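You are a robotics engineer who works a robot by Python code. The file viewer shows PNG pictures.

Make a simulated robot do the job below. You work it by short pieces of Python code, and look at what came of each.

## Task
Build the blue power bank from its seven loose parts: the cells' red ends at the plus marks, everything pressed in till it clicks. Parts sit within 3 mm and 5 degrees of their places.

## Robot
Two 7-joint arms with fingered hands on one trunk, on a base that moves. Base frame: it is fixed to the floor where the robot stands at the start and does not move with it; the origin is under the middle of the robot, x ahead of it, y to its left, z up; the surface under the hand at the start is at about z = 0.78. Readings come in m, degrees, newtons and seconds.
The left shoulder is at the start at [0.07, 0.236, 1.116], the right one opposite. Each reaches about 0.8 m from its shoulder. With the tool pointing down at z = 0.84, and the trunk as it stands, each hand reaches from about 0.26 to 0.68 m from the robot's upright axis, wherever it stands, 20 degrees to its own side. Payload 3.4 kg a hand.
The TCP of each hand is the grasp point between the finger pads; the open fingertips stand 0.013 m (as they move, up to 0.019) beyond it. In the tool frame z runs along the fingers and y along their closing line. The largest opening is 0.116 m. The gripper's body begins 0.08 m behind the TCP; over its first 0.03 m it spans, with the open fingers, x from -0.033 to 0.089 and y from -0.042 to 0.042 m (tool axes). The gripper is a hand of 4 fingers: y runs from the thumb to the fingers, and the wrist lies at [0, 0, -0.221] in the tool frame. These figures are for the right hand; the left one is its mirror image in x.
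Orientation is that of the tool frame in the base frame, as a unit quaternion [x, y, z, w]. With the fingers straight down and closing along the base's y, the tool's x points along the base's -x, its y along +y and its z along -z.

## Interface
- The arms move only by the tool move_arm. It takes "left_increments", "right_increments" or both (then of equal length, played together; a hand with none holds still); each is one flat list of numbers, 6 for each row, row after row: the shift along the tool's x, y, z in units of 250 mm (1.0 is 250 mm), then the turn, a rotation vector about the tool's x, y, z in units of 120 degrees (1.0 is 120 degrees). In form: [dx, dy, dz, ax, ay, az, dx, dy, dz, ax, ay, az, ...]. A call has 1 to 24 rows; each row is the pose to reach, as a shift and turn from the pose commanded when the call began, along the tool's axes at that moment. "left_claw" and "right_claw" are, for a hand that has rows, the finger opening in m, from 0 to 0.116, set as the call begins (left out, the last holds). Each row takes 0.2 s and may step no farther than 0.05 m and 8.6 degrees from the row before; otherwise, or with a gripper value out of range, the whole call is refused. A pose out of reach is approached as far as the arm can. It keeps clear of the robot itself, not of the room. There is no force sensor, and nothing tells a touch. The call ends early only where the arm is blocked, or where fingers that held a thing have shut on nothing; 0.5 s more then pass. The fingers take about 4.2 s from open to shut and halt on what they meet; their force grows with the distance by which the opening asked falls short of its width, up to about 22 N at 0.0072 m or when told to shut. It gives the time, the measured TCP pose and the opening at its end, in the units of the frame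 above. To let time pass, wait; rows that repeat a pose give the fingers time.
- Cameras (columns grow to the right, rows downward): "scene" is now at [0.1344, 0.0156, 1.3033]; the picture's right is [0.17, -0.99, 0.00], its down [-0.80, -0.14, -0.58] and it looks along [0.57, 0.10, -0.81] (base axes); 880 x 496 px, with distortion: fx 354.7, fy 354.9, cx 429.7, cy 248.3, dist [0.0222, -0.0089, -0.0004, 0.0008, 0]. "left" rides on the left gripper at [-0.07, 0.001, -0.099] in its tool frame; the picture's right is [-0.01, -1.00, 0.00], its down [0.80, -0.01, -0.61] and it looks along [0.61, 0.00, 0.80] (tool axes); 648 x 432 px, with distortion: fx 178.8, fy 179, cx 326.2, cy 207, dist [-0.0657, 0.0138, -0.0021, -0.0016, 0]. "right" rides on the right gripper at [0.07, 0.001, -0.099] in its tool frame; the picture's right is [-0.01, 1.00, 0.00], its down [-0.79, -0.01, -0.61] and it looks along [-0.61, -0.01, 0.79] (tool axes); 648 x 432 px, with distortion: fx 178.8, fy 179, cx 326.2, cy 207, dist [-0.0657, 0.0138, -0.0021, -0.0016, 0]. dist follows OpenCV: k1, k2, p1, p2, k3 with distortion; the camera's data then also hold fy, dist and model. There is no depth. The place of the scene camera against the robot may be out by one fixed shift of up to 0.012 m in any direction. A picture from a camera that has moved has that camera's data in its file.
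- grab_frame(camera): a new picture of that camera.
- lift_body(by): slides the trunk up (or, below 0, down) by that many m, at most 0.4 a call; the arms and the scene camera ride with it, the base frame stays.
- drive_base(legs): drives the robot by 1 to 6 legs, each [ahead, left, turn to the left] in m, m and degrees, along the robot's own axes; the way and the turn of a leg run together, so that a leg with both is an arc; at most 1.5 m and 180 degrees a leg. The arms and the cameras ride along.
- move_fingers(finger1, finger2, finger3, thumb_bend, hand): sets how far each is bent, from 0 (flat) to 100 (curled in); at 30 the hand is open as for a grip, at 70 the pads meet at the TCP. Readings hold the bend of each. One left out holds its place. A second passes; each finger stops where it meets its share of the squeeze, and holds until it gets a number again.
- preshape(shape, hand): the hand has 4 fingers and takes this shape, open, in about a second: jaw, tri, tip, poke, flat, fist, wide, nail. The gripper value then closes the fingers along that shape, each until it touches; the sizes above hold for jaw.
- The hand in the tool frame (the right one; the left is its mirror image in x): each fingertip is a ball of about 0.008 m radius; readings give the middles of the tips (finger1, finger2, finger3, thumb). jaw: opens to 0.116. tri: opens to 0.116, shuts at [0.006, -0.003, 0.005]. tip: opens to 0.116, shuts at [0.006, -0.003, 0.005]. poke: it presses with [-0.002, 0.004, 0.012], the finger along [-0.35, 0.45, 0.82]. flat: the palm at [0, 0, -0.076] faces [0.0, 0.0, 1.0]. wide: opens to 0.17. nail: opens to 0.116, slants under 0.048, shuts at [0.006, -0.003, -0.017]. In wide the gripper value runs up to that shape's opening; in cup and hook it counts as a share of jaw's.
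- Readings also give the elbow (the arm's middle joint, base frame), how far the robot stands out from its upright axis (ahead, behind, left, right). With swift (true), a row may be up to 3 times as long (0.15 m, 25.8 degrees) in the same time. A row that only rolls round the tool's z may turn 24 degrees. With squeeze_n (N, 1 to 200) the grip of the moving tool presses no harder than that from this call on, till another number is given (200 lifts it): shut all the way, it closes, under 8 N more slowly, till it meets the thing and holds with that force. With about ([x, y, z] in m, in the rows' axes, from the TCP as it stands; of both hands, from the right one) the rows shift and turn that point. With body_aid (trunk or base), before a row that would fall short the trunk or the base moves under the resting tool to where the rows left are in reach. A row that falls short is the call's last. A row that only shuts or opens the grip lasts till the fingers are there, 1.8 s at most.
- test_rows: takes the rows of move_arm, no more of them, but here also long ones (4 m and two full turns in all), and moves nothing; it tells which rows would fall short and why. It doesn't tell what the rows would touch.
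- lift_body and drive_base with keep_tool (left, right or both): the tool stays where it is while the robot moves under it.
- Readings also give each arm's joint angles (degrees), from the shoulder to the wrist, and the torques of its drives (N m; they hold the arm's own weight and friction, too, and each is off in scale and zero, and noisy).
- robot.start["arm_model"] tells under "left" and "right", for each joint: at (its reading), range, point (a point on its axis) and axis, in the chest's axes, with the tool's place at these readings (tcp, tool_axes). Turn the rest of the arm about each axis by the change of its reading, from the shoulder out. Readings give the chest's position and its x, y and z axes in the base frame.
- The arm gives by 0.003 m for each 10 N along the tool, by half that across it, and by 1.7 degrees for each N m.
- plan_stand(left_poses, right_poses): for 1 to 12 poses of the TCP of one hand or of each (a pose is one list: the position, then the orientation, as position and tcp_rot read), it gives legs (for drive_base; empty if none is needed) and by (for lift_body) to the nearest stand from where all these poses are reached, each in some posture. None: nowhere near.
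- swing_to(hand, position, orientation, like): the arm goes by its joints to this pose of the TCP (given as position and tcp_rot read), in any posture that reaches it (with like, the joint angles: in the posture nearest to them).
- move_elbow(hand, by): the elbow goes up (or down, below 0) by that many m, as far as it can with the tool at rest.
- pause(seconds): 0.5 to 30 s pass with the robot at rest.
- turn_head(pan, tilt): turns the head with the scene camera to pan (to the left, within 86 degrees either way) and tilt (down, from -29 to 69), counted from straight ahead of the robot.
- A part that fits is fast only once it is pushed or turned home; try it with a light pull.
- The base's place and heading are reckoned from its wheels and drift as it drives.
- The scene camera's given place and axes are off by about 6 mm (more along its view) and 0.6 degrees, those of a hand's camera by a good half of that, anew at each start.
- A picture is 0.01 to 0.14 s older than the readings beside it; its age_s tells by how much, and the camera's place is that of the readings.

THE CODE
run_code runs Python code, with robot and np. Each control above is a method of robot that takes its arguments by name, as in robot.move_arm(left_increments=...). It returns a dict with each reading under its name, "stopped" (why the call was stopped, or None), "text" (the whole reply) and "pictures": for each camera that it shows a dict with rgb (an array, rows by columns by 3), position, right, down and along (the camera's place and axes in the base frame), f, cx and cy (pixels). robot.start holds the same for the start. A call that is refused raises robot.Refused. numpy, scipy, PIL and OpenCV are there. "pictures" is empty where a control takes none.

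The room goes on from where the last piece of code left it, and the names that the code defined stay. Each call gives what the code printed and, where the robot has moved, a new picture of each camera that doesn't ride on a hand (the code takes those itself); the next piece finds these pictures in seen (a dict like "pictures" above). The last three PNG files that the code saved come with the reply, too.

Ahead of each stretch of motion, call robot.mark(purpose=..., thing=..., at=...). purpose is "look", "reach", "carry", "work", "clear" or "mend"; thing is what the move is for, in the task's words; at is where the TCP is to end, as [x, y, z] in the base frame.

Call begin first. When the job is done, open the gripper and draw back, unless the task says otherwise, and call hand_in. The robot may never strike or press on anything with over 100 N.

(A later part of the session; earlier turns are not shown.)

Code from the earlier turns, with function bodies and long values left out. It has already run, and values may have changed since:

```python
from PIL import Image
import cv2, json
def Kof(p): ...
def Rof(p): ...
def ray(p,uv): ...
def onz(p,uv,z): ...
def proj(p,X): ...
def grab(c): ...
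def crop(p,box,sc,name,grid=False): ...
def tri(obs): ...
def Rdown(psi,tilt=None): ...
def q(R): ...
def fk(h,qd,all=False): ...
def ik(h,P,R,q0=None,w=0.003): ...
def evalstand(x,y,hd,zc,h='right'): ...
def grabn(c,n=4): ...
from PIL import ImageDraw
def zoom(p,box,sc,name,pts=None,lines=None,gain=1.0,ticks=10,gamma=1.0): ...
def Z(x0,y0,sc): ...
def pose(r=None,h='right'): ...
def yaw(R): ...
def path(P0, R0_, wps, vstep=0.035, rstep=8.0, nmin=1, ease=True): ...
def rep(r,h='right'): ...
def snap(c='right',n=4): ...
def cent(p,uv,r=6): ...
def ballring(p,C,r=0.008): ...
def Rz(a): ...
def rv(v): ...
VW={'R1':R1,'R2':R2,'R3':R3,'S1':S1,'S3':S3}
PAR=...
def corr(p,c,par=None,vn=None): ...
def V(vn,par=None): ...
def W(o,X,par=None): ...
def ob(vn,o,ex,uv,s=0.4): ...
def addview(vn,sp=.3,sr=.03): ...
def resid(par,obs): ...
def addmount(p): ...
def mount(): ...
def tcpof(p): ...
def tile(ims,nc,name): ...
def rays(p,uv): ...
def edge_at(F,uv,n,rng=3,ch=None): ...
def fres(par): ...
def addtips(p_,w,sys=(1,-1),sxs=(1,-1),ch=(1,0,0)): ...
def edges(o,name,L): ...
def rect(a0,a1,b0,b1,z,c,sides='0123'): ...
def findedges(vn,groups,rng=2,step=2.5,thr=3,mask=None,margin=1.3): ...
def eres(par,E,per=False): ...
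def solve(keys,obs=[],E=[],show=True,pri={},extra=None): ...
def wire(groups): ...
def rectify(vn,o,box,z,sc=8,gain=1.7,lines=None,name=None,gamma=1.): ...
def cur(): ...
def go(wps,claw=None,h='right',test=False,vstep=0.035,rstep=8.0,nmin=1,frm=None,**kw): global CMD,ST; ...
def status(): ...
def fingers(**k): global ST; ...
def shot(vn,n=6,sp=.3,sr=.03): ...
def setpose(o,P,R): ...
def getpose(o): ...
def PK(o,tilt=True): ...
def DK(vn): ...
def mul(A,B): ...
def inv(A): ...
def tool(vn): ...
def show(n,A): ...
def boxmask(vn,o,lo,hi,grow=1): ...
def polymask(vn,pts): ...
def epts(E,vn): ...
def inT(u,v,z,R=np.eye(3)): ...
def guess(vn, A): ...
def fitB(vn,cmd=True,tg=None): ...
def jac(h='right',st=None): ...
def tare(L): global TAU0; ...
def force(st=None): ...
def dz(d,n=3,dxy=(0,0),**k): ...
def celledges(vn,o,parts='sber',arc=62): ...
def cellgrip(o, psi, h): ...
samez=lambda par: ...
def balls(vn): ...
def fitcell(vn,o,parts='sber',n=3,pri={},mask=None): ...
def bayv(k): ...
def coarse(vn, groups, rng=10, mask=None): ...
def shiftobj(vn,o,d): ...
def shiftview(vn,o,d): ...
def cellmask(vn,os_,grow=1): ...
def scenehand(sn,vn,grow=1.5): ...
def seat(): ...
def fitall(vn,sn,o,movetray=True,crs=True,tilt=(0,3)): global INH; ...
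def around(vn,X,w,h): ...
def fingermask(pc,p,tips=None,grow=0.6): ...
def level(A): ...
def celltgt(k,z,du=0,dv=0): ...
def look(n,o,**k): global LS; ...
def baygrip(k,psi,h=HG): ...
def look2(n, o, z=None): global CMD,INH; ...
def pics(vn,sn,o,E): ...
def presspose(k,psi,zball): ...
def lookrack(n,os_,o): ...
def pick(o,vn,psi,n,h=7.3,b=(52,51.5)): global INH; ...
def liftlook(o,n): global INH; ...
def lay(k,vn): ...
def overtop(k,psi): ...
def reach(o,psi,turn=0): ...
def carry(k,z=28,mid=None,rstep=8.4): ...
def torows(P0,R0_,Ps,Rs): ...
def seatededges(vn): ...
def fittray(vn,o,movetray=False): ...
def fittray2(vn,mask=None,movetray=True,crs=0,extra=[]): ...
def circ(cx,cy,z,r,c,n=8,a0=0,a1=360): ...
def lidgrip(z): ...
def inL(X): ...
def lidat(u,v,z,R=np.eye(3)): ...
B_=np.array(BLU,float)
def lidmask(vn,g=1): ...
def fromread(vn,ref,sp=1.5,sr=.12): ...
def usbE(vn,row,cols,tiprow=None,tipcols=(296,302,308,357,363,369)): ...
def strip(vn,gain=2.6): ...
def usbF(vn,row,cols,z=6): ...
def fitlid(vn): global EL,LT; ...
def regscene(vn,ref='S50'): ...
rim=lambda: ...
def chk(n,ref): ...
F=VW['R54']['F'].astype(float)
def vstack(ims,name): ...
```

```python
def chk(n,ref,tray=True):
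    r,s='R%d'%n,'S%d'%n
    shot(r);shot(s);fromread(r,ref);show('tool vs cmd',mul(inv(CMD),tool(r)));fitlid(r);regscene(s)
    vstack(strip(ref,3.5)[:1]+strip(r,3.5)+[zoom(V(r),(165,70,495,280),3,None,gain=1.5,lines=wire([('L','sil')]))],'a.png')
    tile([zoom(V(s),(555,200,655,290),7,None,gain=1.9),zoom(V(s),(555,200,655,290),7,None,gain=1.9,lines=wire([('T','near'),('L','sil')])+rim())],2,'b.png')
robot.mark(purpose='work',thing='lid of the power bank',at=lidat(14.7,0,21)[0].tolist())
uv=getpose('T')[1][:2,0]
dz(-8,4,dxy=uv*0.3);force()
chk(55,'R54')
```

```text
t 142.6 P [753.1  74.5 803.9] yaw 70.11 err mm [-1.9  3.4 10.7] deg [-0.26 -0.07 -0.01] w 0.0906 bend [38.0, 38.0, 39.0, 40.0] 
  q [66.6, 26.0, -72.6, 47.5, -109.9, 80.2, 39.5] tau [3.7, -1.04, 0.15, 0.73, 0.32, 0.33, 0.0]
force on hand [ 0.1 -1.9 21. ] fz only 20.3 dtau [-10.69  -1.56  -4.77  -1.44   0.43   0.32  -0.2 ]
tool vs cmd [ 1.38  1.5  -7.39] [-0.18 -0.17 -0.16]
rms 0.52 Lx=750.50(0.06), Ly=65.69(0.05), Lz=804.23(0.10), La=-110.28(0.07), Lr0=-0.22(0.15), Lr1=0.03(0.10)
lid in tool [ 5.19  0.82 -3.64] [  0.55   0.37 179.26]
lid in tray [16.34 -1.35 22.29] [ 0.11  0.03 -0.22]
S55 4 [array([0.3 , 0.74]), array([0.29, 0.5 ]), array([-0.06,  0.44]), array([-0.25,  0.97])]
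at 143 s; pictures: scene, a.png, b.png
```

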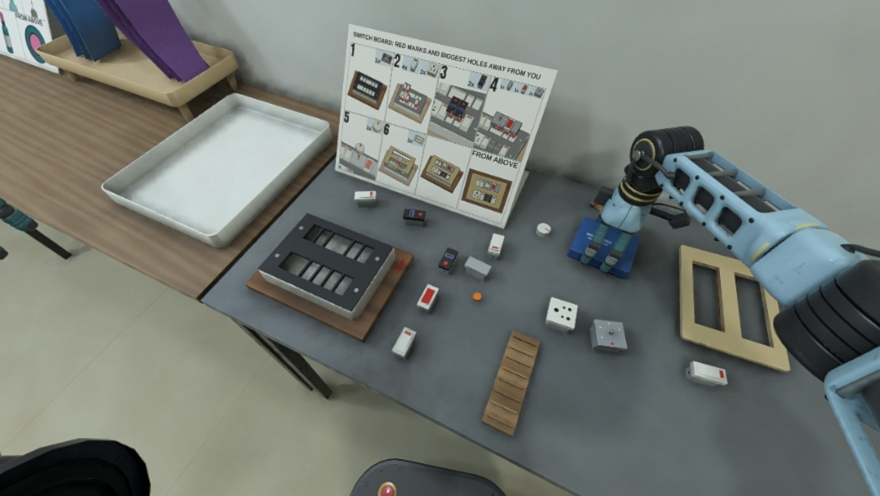

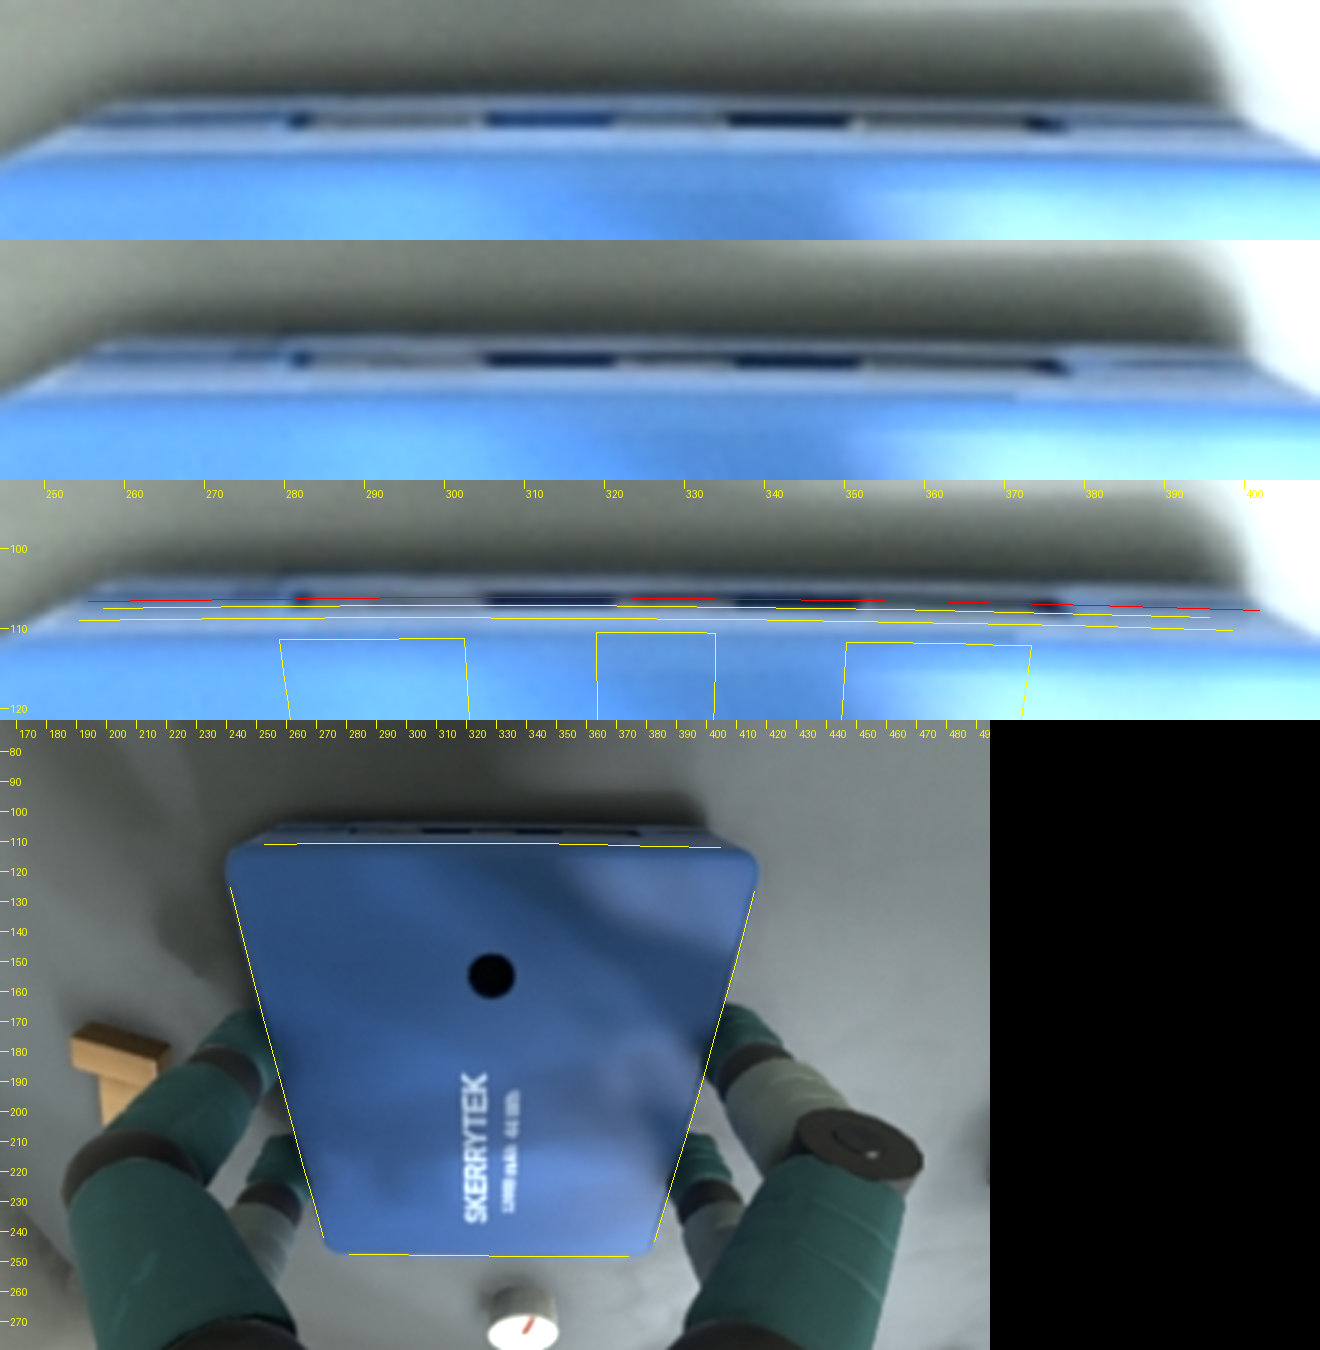

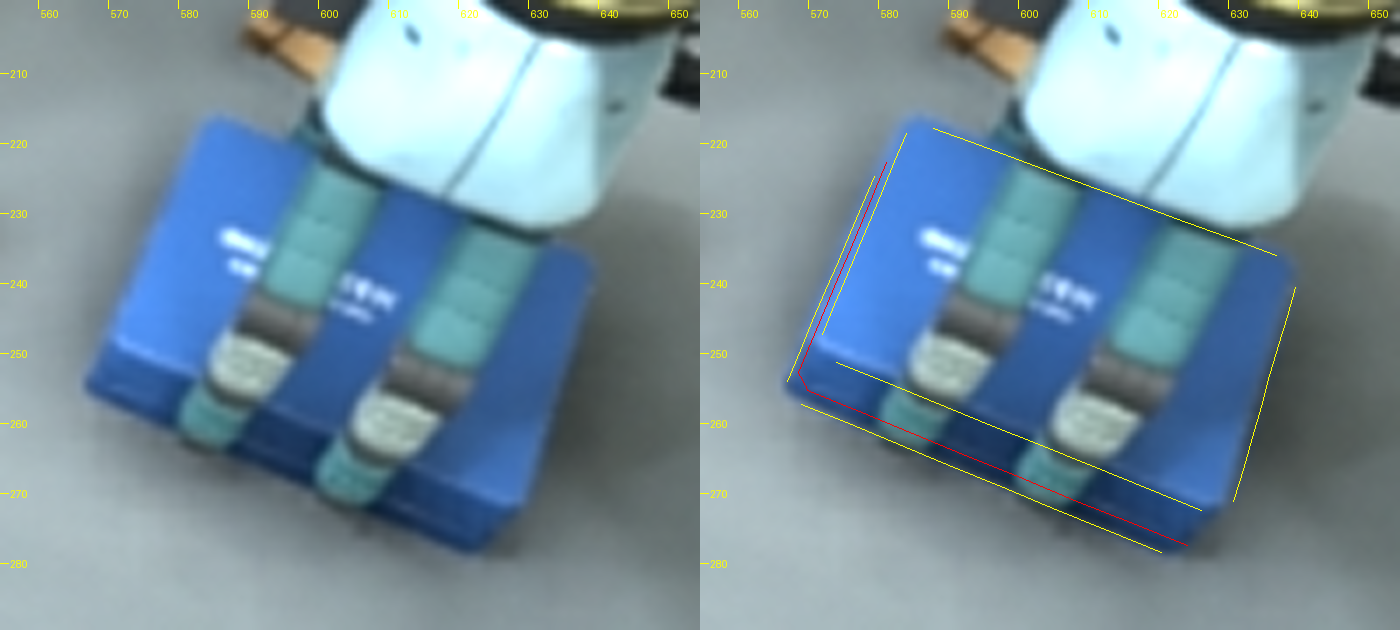

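```python
dz(-5,3);force()
chk(56,'R54')
def lidz_scene(s):
    keep=getpose('L');setpose('L',*inT(14.6,0,23))
    m=polymask(s,[(596,205),(645,215),(636,240),(622,250),(612,280),(575,268),(590,235)])
    edges('L','ssil',[('(-Ll+7,Lw-.7,-.6)','(Ll-4,Lw-.7,-.6)',(0,1,0),B_),('(Ll-.1,-Lw+7,-1.6)','(Ll-.1,Lw-7,-1.6)',(1,0,0),B_)])
    for it in range(3):
        E=findedges(s,[('L','ssil')],2,mask=m,thr=2,step=1);solve(['Lz'],[],E,show=False)
    Et=findedges(s,[('T','near')],2,mask=m,thr=2,step=1)
    print(s,'lid z',round(PAR['Lz']-PAR['Tz'],2),[r.mean().round(2) for r in eres(PAR,E,True)],'tray',[r.mean().round(2) for r in eres(PAR,Et,True)]);setpose('L',*keep)
for s in['S54','S55','S56']: lidz_scene(s)
tile([zoom(V(s),(560,235,640,285),8,None,gain=3.0) for s in['S53','S54','S55','S56']],2,'c.png')
```

```text
t 143.3 P [753.2  74.5 803.4] yaw 70.09 err mm [-1.9  3.4 15.2] deg [-0.25 -0.1   0.01] w 0.0905 bend [38.0, 38.0, 39.0, 40.0] 
  q [66.6, 25.7, -72.6, 46.8, -109.8, 80.0, 39.1] tau [0.46, -0.52, -1.09, 0.41, 0.04, 0.1, 0.11]
force on hand [ 7.2 -1.3 21.9] fz only 26.2 dtau [-13.93  -1.04  -6.02  -1.76   0.15   0.09  -0.09]
tool vs cmd [  1.32   1.41 -11.92] [-0.16 -0.2  -0.14]
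rms 0.45 Lx=750.50(0.06), Ly=65.76(0.05), Lz=804.16(0.10), La=-110.28(0.07), Lr0=-0.17(0.16), Lr1=0.03(0.11)
lid in tool [ 5.16  0.87 -4.04] [  0.54   0.4  179.3 ]
lid in tray [16.27 -1.37 22.21] [ 0.11  0.03 -0.17]
S56 4 [array([0.55, 0.67]), array([0.48, 0.27]), array([0.13, 0.18]), array([-0.28,  0.96])]
S54 lid z 24.07 [np.float64(0.02), np.float64(-0.02)] tray [np.float64(0.49), np.float64(0.23)]
S55 lid z 22.79 [np.float64(-0.02), np.float64(0.02)] tray [np.float64(0.43), np.float64(0.19)]
S56 lid z 22.53 [np.float64(-0.04), np.float64(0.06)] tray [np.float64(0.39), np.float64(0.13)]
at 143 s; pictures: scene, a.png, b.png, c.png
```

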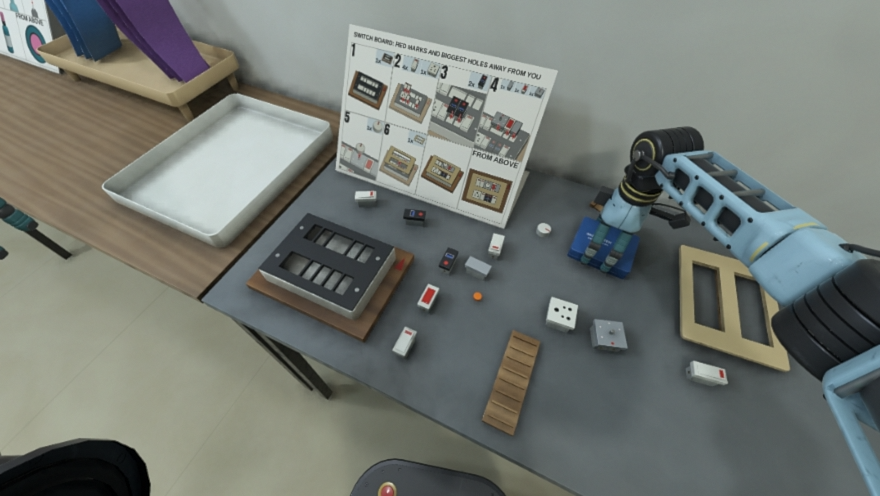

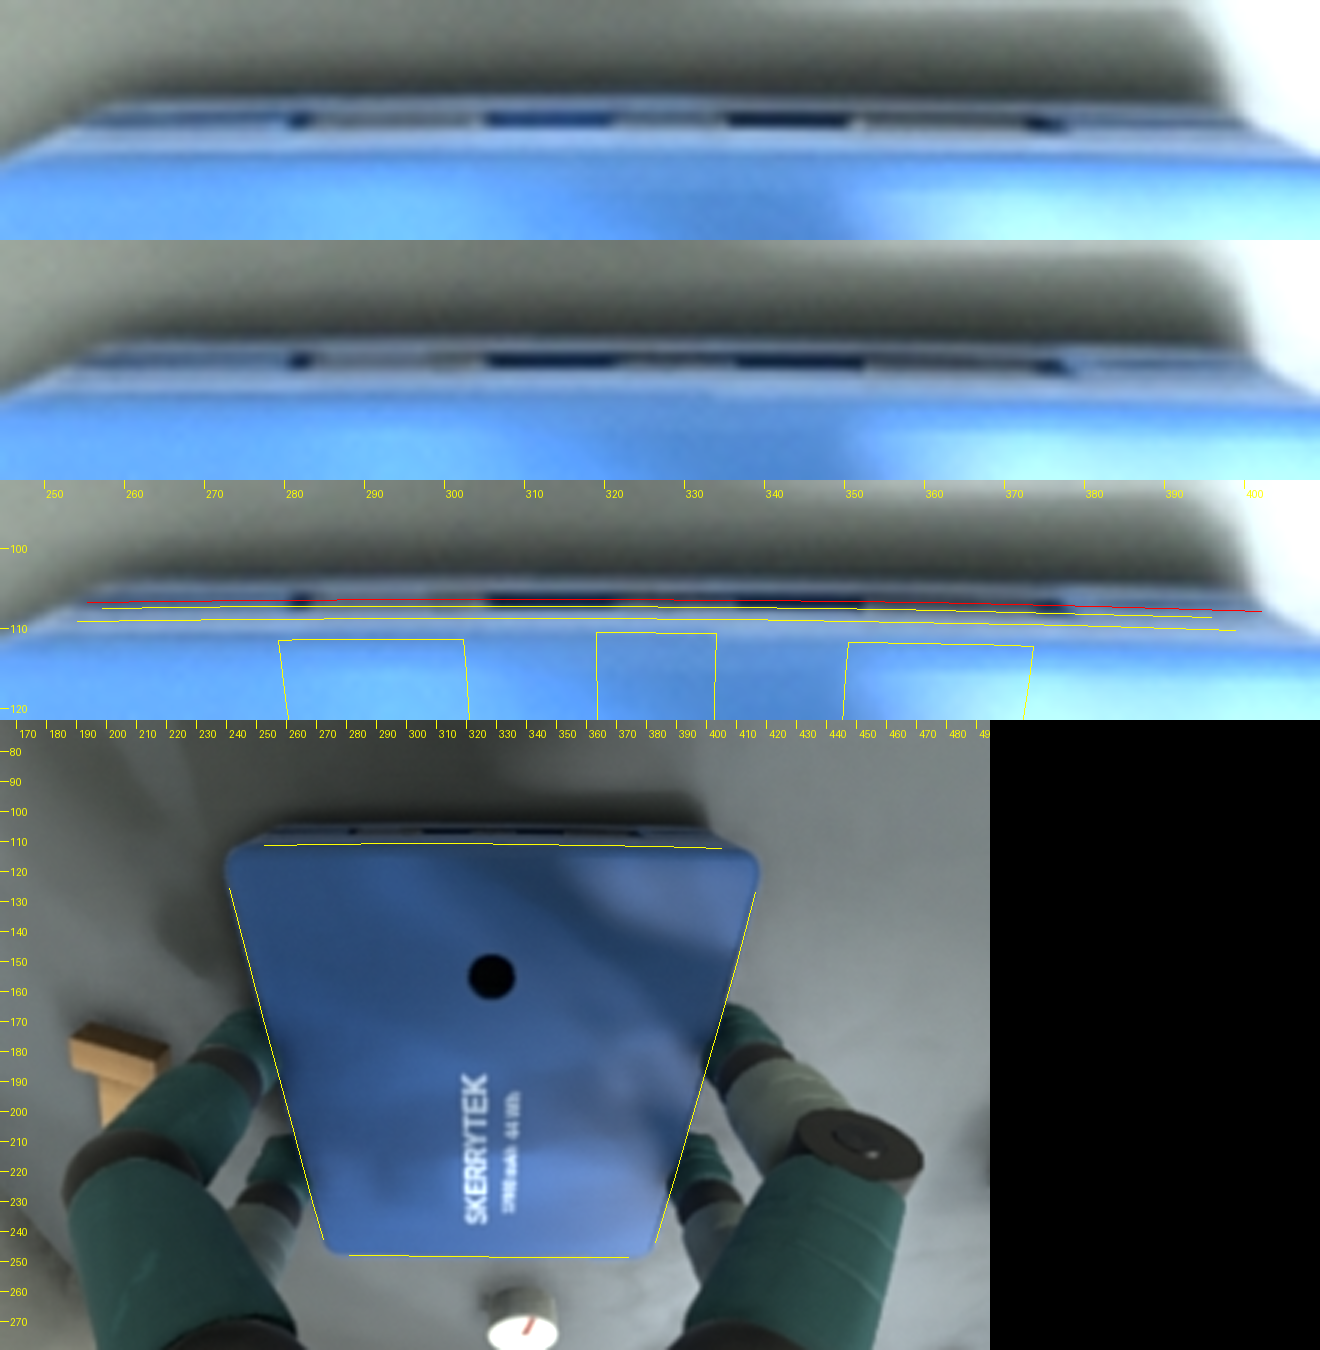

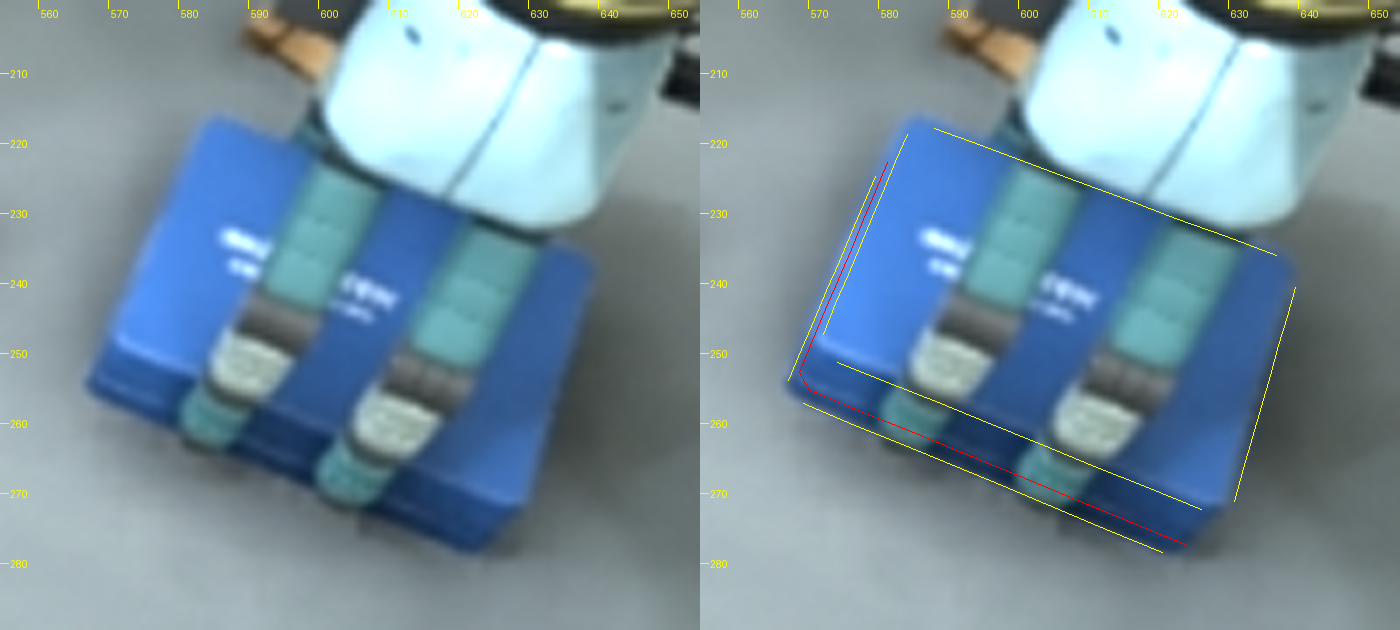

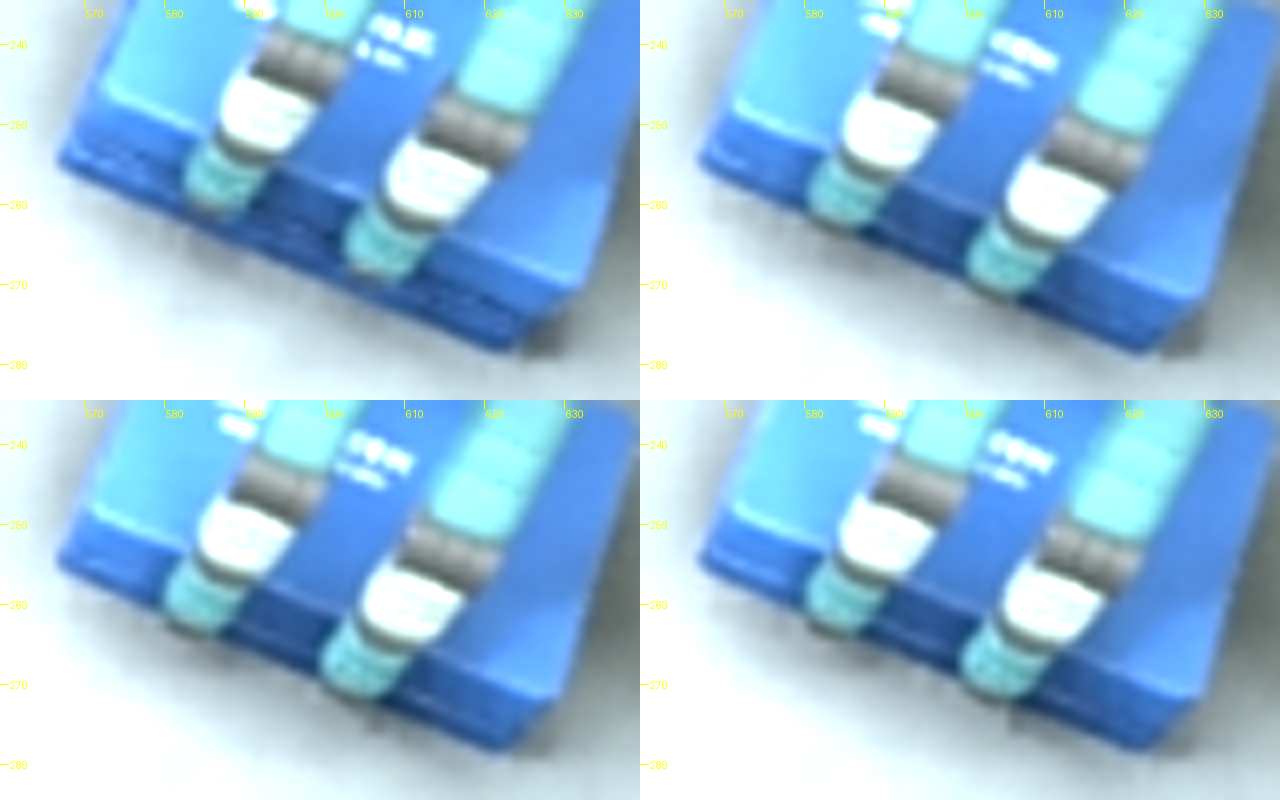

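```python
keep=getpose('L')
edges('L','sbot',[('(-Ll+7,-Lw,-Lh)','(Ll-7,-Lw,-Lh)',(0,-1,0),B_)])
regscene('S51')
LT0=mul(inv(tool('R51')),(np.array([693.21,86.32,857.75])/1000,Rz(-110.61)))
for s,r,poly in[('S51','R51',[(598,210),(665,220),(640,250),(628,266),(615,290),(576,277),(590,245)]),('S52','R52',[(600,200),(650,210),(637,232),(626,250),(612,272),(580,260),(592,232)])]:
    setpose('L',*mul(tool(r),LT0));m=polymask(s,poly);PAR['Lh']=17
    z0=PAR['Lz']
    for it in range(3):
        E=findedges(s,[('L','ssil'),('L','sbot')],2,mask=m,thr=2,step=1);solve(['Lz','Lh'],[],E,show=it==2)
    print(s,'dz',PAR['Lz']-z0,[r_.mean().round(2) for r_ in eres(PAR,E,True)])
setpose('L',*keep)
# brightness profile down the near face (v=-48.7), at both free ends
def prof(s,us,zs=np.arange(-6,28,1.)):
    out=[]
    for z in zs:
        uv_=proj(V(s),W('T',[[u,-48.6,z] for u in us]));out.append(cv2.remap(VW[s]['F'][...,2].astype(np.float32),uv_[:,0:1].astype(np.float32),uv_[:,1:2].astype(np.float32),cv2.INTER_CUBIC).mean())
    return np.array(out).round().astype(int)
print('z   ',np.arange(-6,28))
for us in(np.arange(-34,-20,.5),np.arange(44,63,.5)):
    for s in['S50','S52','S53','S54','S55','S56']: print(s,' ',' '.join('%3d'%x for x in prof(s,us)))
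```

```text
S51 3 [array([0.19, 0.71]), array([0.11, 1.  ]), array([-0.07,  0.99])]
rms 0.31 Lz=857.16(0.31), Lh=13.46(0.43)
S51 dz -0.5915616020437255 [np.float64(-0.16), np.float64(0.19), np.float64(-0.0)]
rms 0.33 Lz=823.92(0.31), Lh=15.21(0.46)
S52 dz 0.7843246720407251 [np.float64(0.08), np.float64(-0.11), np.float64(0.0)]
z    [-6 -5 -4 -3 -2 -1  0  1  2  3  4  5  6  7  8  9 10 11 12 13 14 15 16 17 18 19 20 21 22 23 24 25 26 27]
S50    84  85  85  84  82  78  74  71  70  73  78  86  95 102 106 105 101  98  98 101 105 107 107 103 100  97  94  93  92  92  93  95  99 104
S52    80  81  81  81  79  75  70  67  65  66  70  75  81  87  91  91  88  85  83  84  85  85  81  76  71  67  65  63  62  63  66  70  73  76
S53    78  79  79  79  77  73  68  64  62  63  65  70  74  78  81  81  79  77  76  76  75  74  73  74  75  77  80  81  83  84  84  85  85  86
S54    74  75  75  75  72  68  64  62  62  64  67  71  75  77  78  77  76  76  76  77  78  79  79  79  80  80  82  85  91 100 110 120 125 127
S55    76  77  77  76  73  69  65  63  64  66  71  75  79  81  81  81  80  79  80  80  81  81  81  81  82  84  87  94 102 112 120 125 126 125
S56    76  76  76  74  71  67  64  63  64  67  72  77  82  84  83  82  80  78  78  79  80  80  80  81  81  83  88  94 104 114 122 127 127 126
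S50    84  84  83  80  75  70  67  66  68  74  81  90  98 103 102  98  95  96 101 107 110 109 102  92  81  72  65  61  58  57  57  57  57  57
S52    71  71  71  69  66  62  59  57  58  60  64  68  70  71  70  69  68  68  69  69  67  61  54  45  37  30  26  23  23  23  26  30  37  46
S53    66  66  64  62  57  53  49  47  47  48  50  53  55  56  56  55  56  56  56  54  53  53  54  58  61  64  66  68  69  69  69  70  70  71
S54    58  58  56  54  50  47  45  45  47  50  53  55  56  56  56  56  57  58  60  61  62  63  64  64  65  66  68  71  76  82  88  91  91  91
S55    56  55  54  51  47  44  42  42  44  47  50  54  56  56  56  55  55  55  56  57  58  59  60  60  61  64  67  72  78  83  87  87  87  86
S56    55  55  53  50  46  43  42  42  43  46  49  51  53  53  53  53  53  54  55  56  57  58  59  59  60  62  66  71  76  81  84  85  84  84
at 143 s; pictures: none, as the robot has not moved
```

```python
robot.mark(purpose='work',thing='lid of the power bank (light pull)',at=(CMD[0]+[0,0,.019]).tolist())
dz(19,5);force()
chk(57,'R54');lidz_scene('S57')
for us in(np.arange(-34,-20,.5),np.arange(44,63,.5)):
    for s in['S56','S57']: print(s,' ',' '.join('%3d'%x for x in prof(s,us,np.arange(-6,34.))))
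vstack([strip(r,3.5)[0] for r in['R54','R55','R56','R57']],'c.png')
```

```text
t 144.8 P [755.7  74.2 808.5] yaw 70.27 err mm [0.7 3.1 1.2] deg [-0.18  0.14 -0.18] w 0.0906 bend [38.0, 38.0, 39.0, 40.0] 
  q [67.0, 27.3, -72.6, 50.0, -109.9, 81.1, 40.5] tau [16.35, 0.86, 5.34, 2.32, -0.1, -0.04, 0.19]
force on hand [ 1.   0.7 -3.9] fz only -2.9 dtau [ 1.96  0.34  0.42  0.15  0.01 -0.05 -0.01]
tool vs cmd [ 0.83 -0.95  2.1 ] [-0.35  0.03 -0.08]
rms 0.32 Lx=752.75(0.06), Ly=65.53(0.05), Lz=807.29(0.10), La=-109.90(0.07), Lr0=0.28(0.16), Lr1=-0.48(0.11)
lid in tool [ 5.17  1.24 -2.15] [  0.34   0.67 179.67]
lid in tray [15.7   0.81 25.34] [ 0.49 -0.48  0.28]
S57 4 [array([0.24, 0.71]), array([0.16, 1.07]), array([0.02, 1.14]), array([0.3 , 0.98])]
S57 lid z 27.2 [np.float64(0.28), np.float64(-0.37)] tray [np.float64(1.49), np.float64(0.75)]
S56    76  76  76  74  71  67  64  63  64  67  72  77  82  84  83  82  80  78  78  79  80  80  80  81  81  83  88  94 104 114 122 127 127 126 124 123 123 123 123 123
S57    70  70  70  70  71  72  72  72  71  71  71  73  76  80  84  88  89  88  86  84  83  83  83  83  84  84  84  84  86  89  95 104 114 123 129 130 128 126 125 124
S56    55  55  53  50  46  43  42  42  43  46  49  51  53  53  53  53  53  54  55  56  57  58  59  59  60  62  66  71  76  81  84  85  84  84  84  83  84  84  84  84
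S57    51  50  49  49  49  50  49  49  48  47  47  48  50  53  56  59  61  62  62  61  61  61  62  63  64  65  65  66  67  69  72  77  83  89  92  93  92  90  89  89
at 145 s; pictures: scene, a.png, b.png, c.png
```

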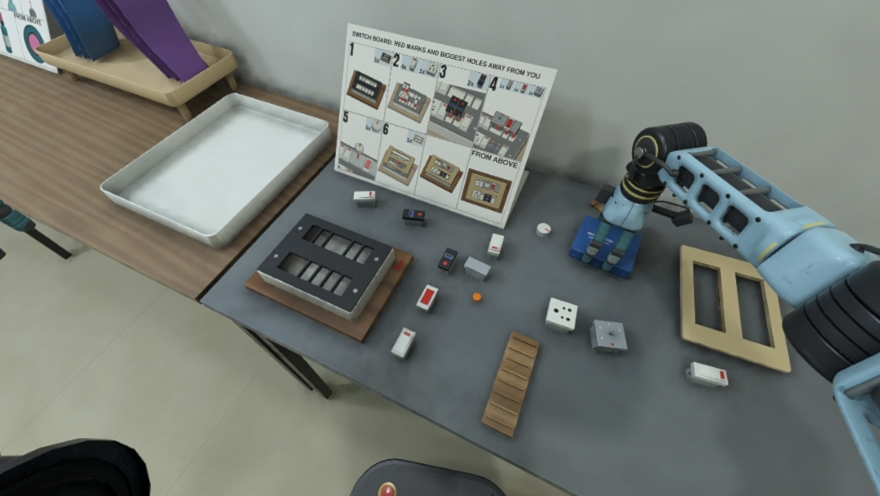

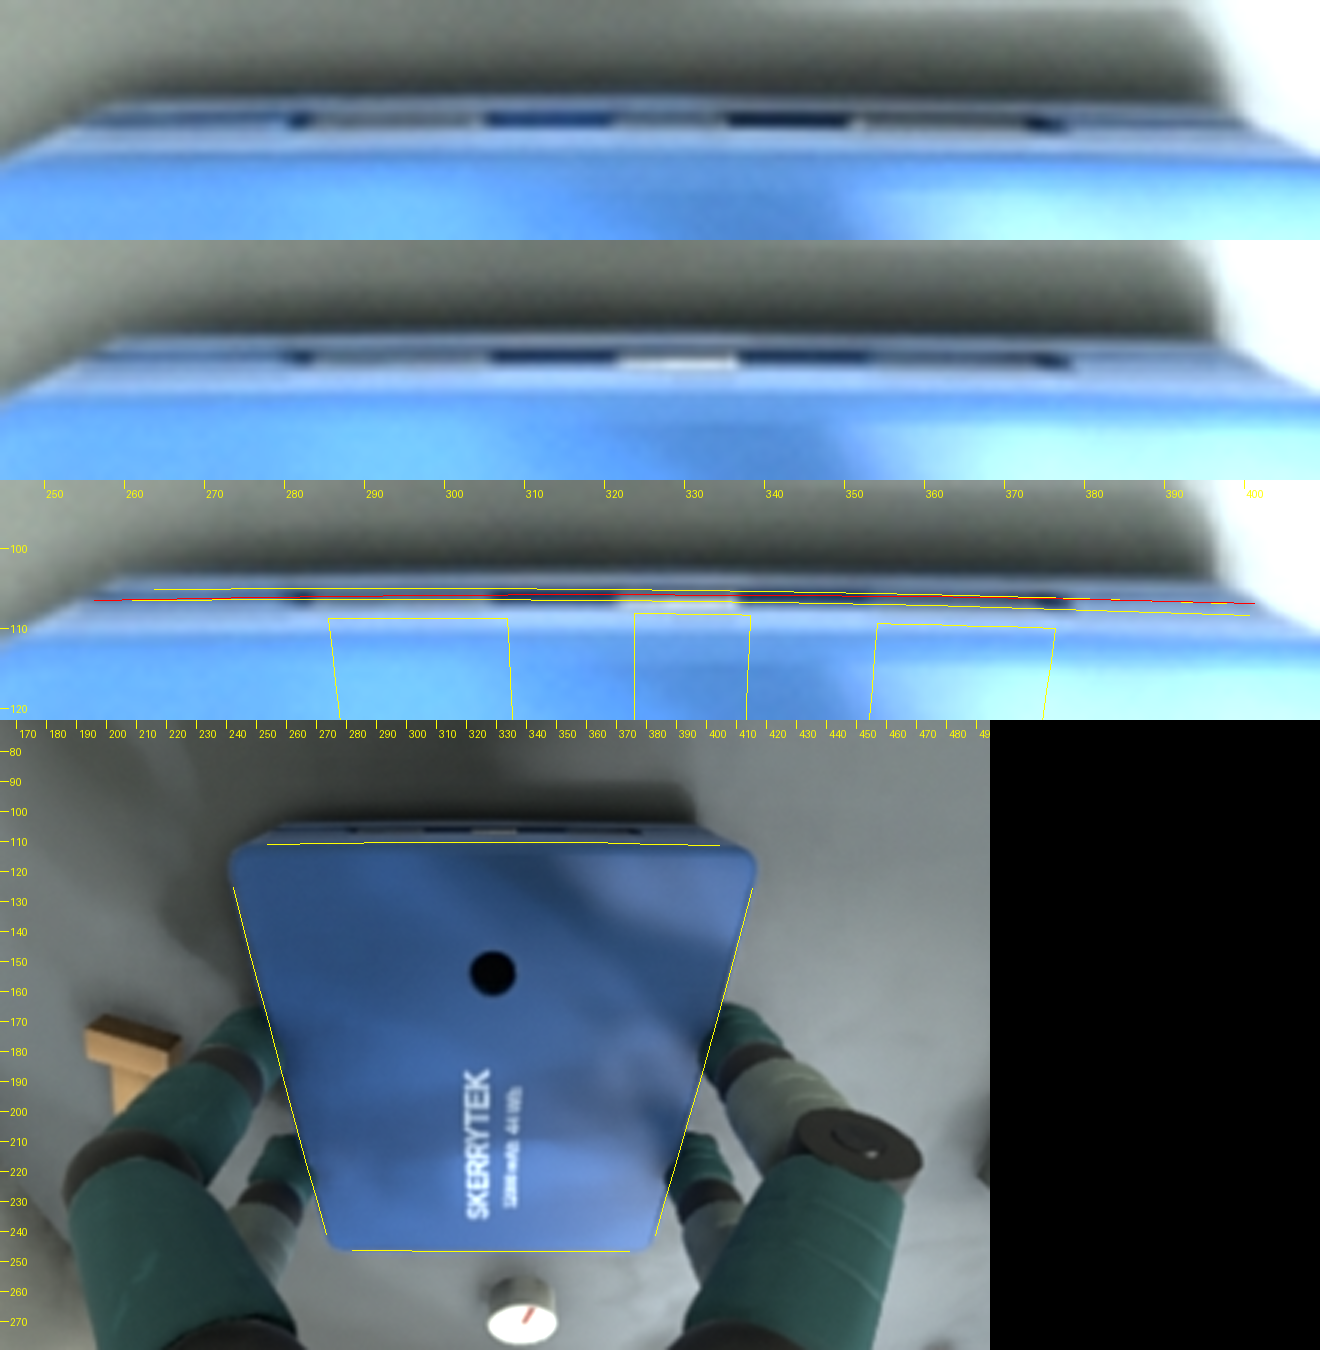

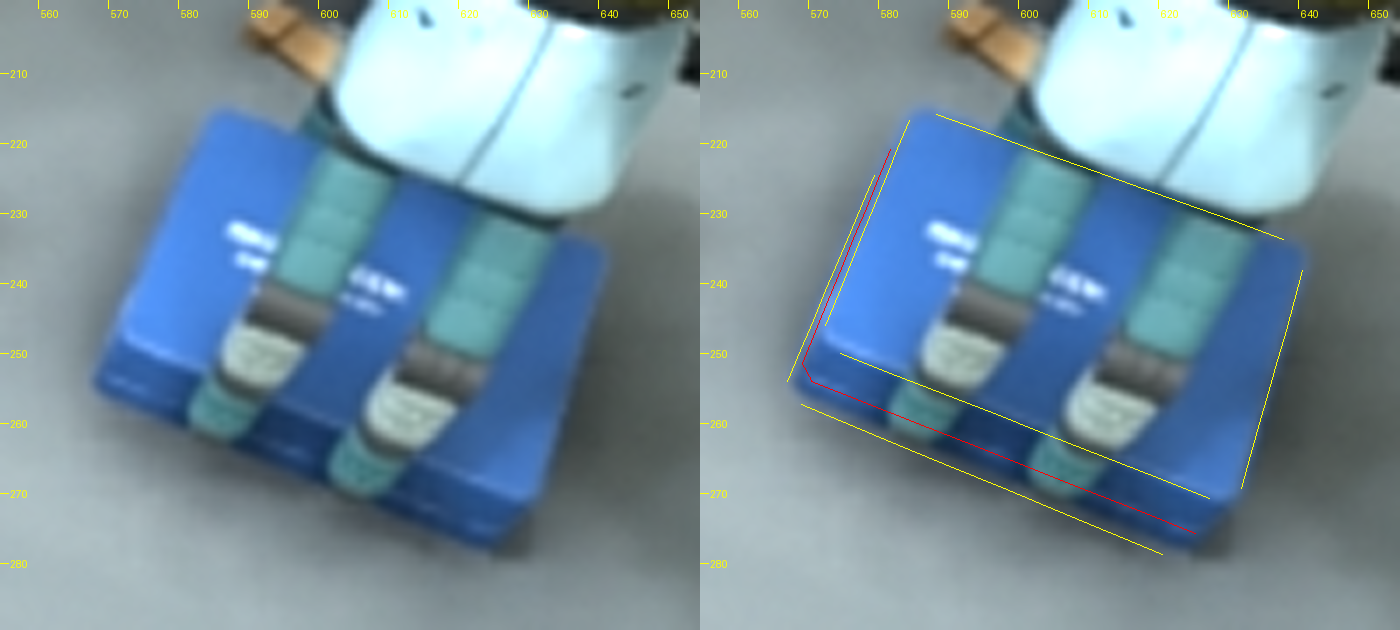

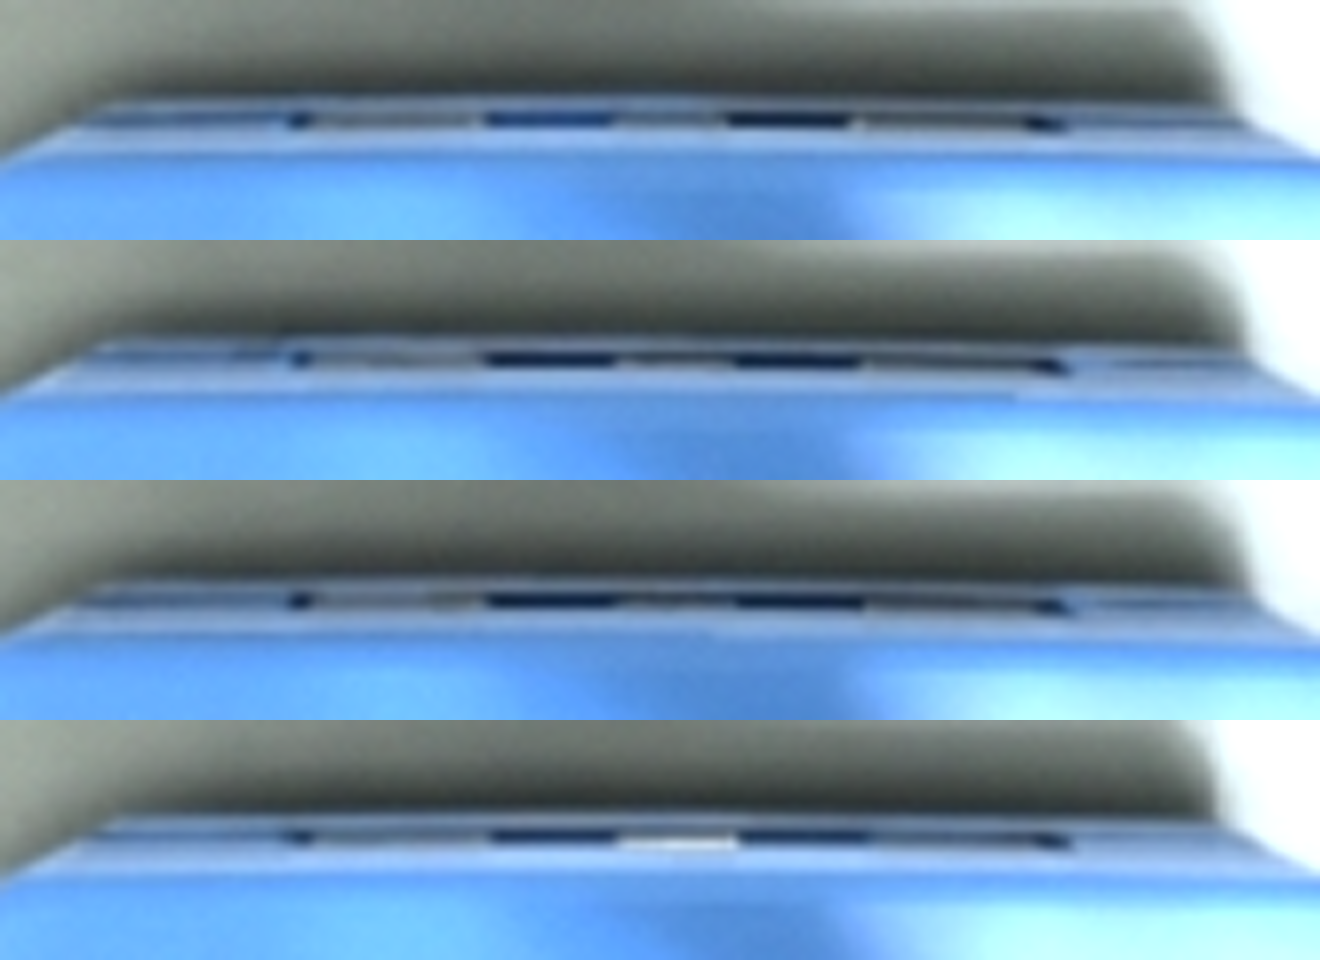

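```python
def orange(vn,uv,r=9):
    F=VW[vn]['F'].astype(float);x0,y0=int(uv[0]-r),int(uv[1]-r)
    a=F[y0:y0+2*r+1,x0:x0+2*r+1];w=a[...,0]-a[...,2];w=np.clip((w-8)/(0.45*w.max()-8),0,1)
    yy,xx=np.mgrid[:w.shape[0],:w.shape[1]];return np.array([(w*xx).sum()/w.sum()+x0,(w*yy).sum()/w.sum()+y0]),w.sum()
X0=np.array([0.607,0.31,0.785]);ims=[]
for v in VW:
    try:
        pc=V(v);d=(X0-pc['position'])@Rof(pc)
        if d[2]<0.03: continue
        u=proj(pc,X0)[0];H_,W_=pc['F'].shape[:2]
        if 16<u[0]<W_-16 and 16<u[1]<H_-16:
            a=pc['F'][int(u[1])-10:int(u[1])+10,int(u[0])-10:int(u[0])+10].astype(float)
            if (a[...,0]-a[...,2]).max()>70 and (v[0]=='R' or v in('S1','S44','S50','S57')):
                print(v,u.round(),np.linalg.norm(d).round(3),end='; ')
                im=zoom(pc,(u[0]-15,u[1]-15,u[0]+15,u[1]+15),8,None,gain=1.5,ticks=0);ImageDraw.Draw(im).text((2,2),v);ims.append(im)
    except Exception as e: pass
tile(ims[-20:],5,'a.png')
zoom(V('S57'),(400,225,600,370),6,'b.png',gain=1.3)
```

```text
R1 [408.  54.] 0.411; S1 [449. 338.] 0.561; R7 [455. 295.] 0.396; R8 [457. 302.] 0.395; R9 [459. 303.] 0.394; R10 [461. 306.] 0.392; R11 [463. 308.] 0.39; R12 [464. 308.] 0.391; R13 [462. 308.] 0.39; R14 [359. 287.] 0.391; R15 [305. 275.] 0.341; R0 [490. 189.] 0.625; R44 [ 76. 266.] 0.493; S44 [475. 296.] 0.662; R45 [115. 301.] 0.51; R46 [126. 290.] 0.516; R47 [115. 293.] 0.51; R48 [116. 293.] 0.508; R49 [101. 308.] 0.503; R50 [101. 309.] 0.503; S50 [472. 294.] 0.657; R52 [472. 280.] 0.362; R53 [473. 285.] 0.359; R54 [476. 289.] 0.356; R55 [475. 292.] 0.355; R56 [475. 292.] 0.355; R57 [475. 290.] 0.358; S57 [472. 295.] 0.657;
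at 145 s; pictures: a.png, b.png
```

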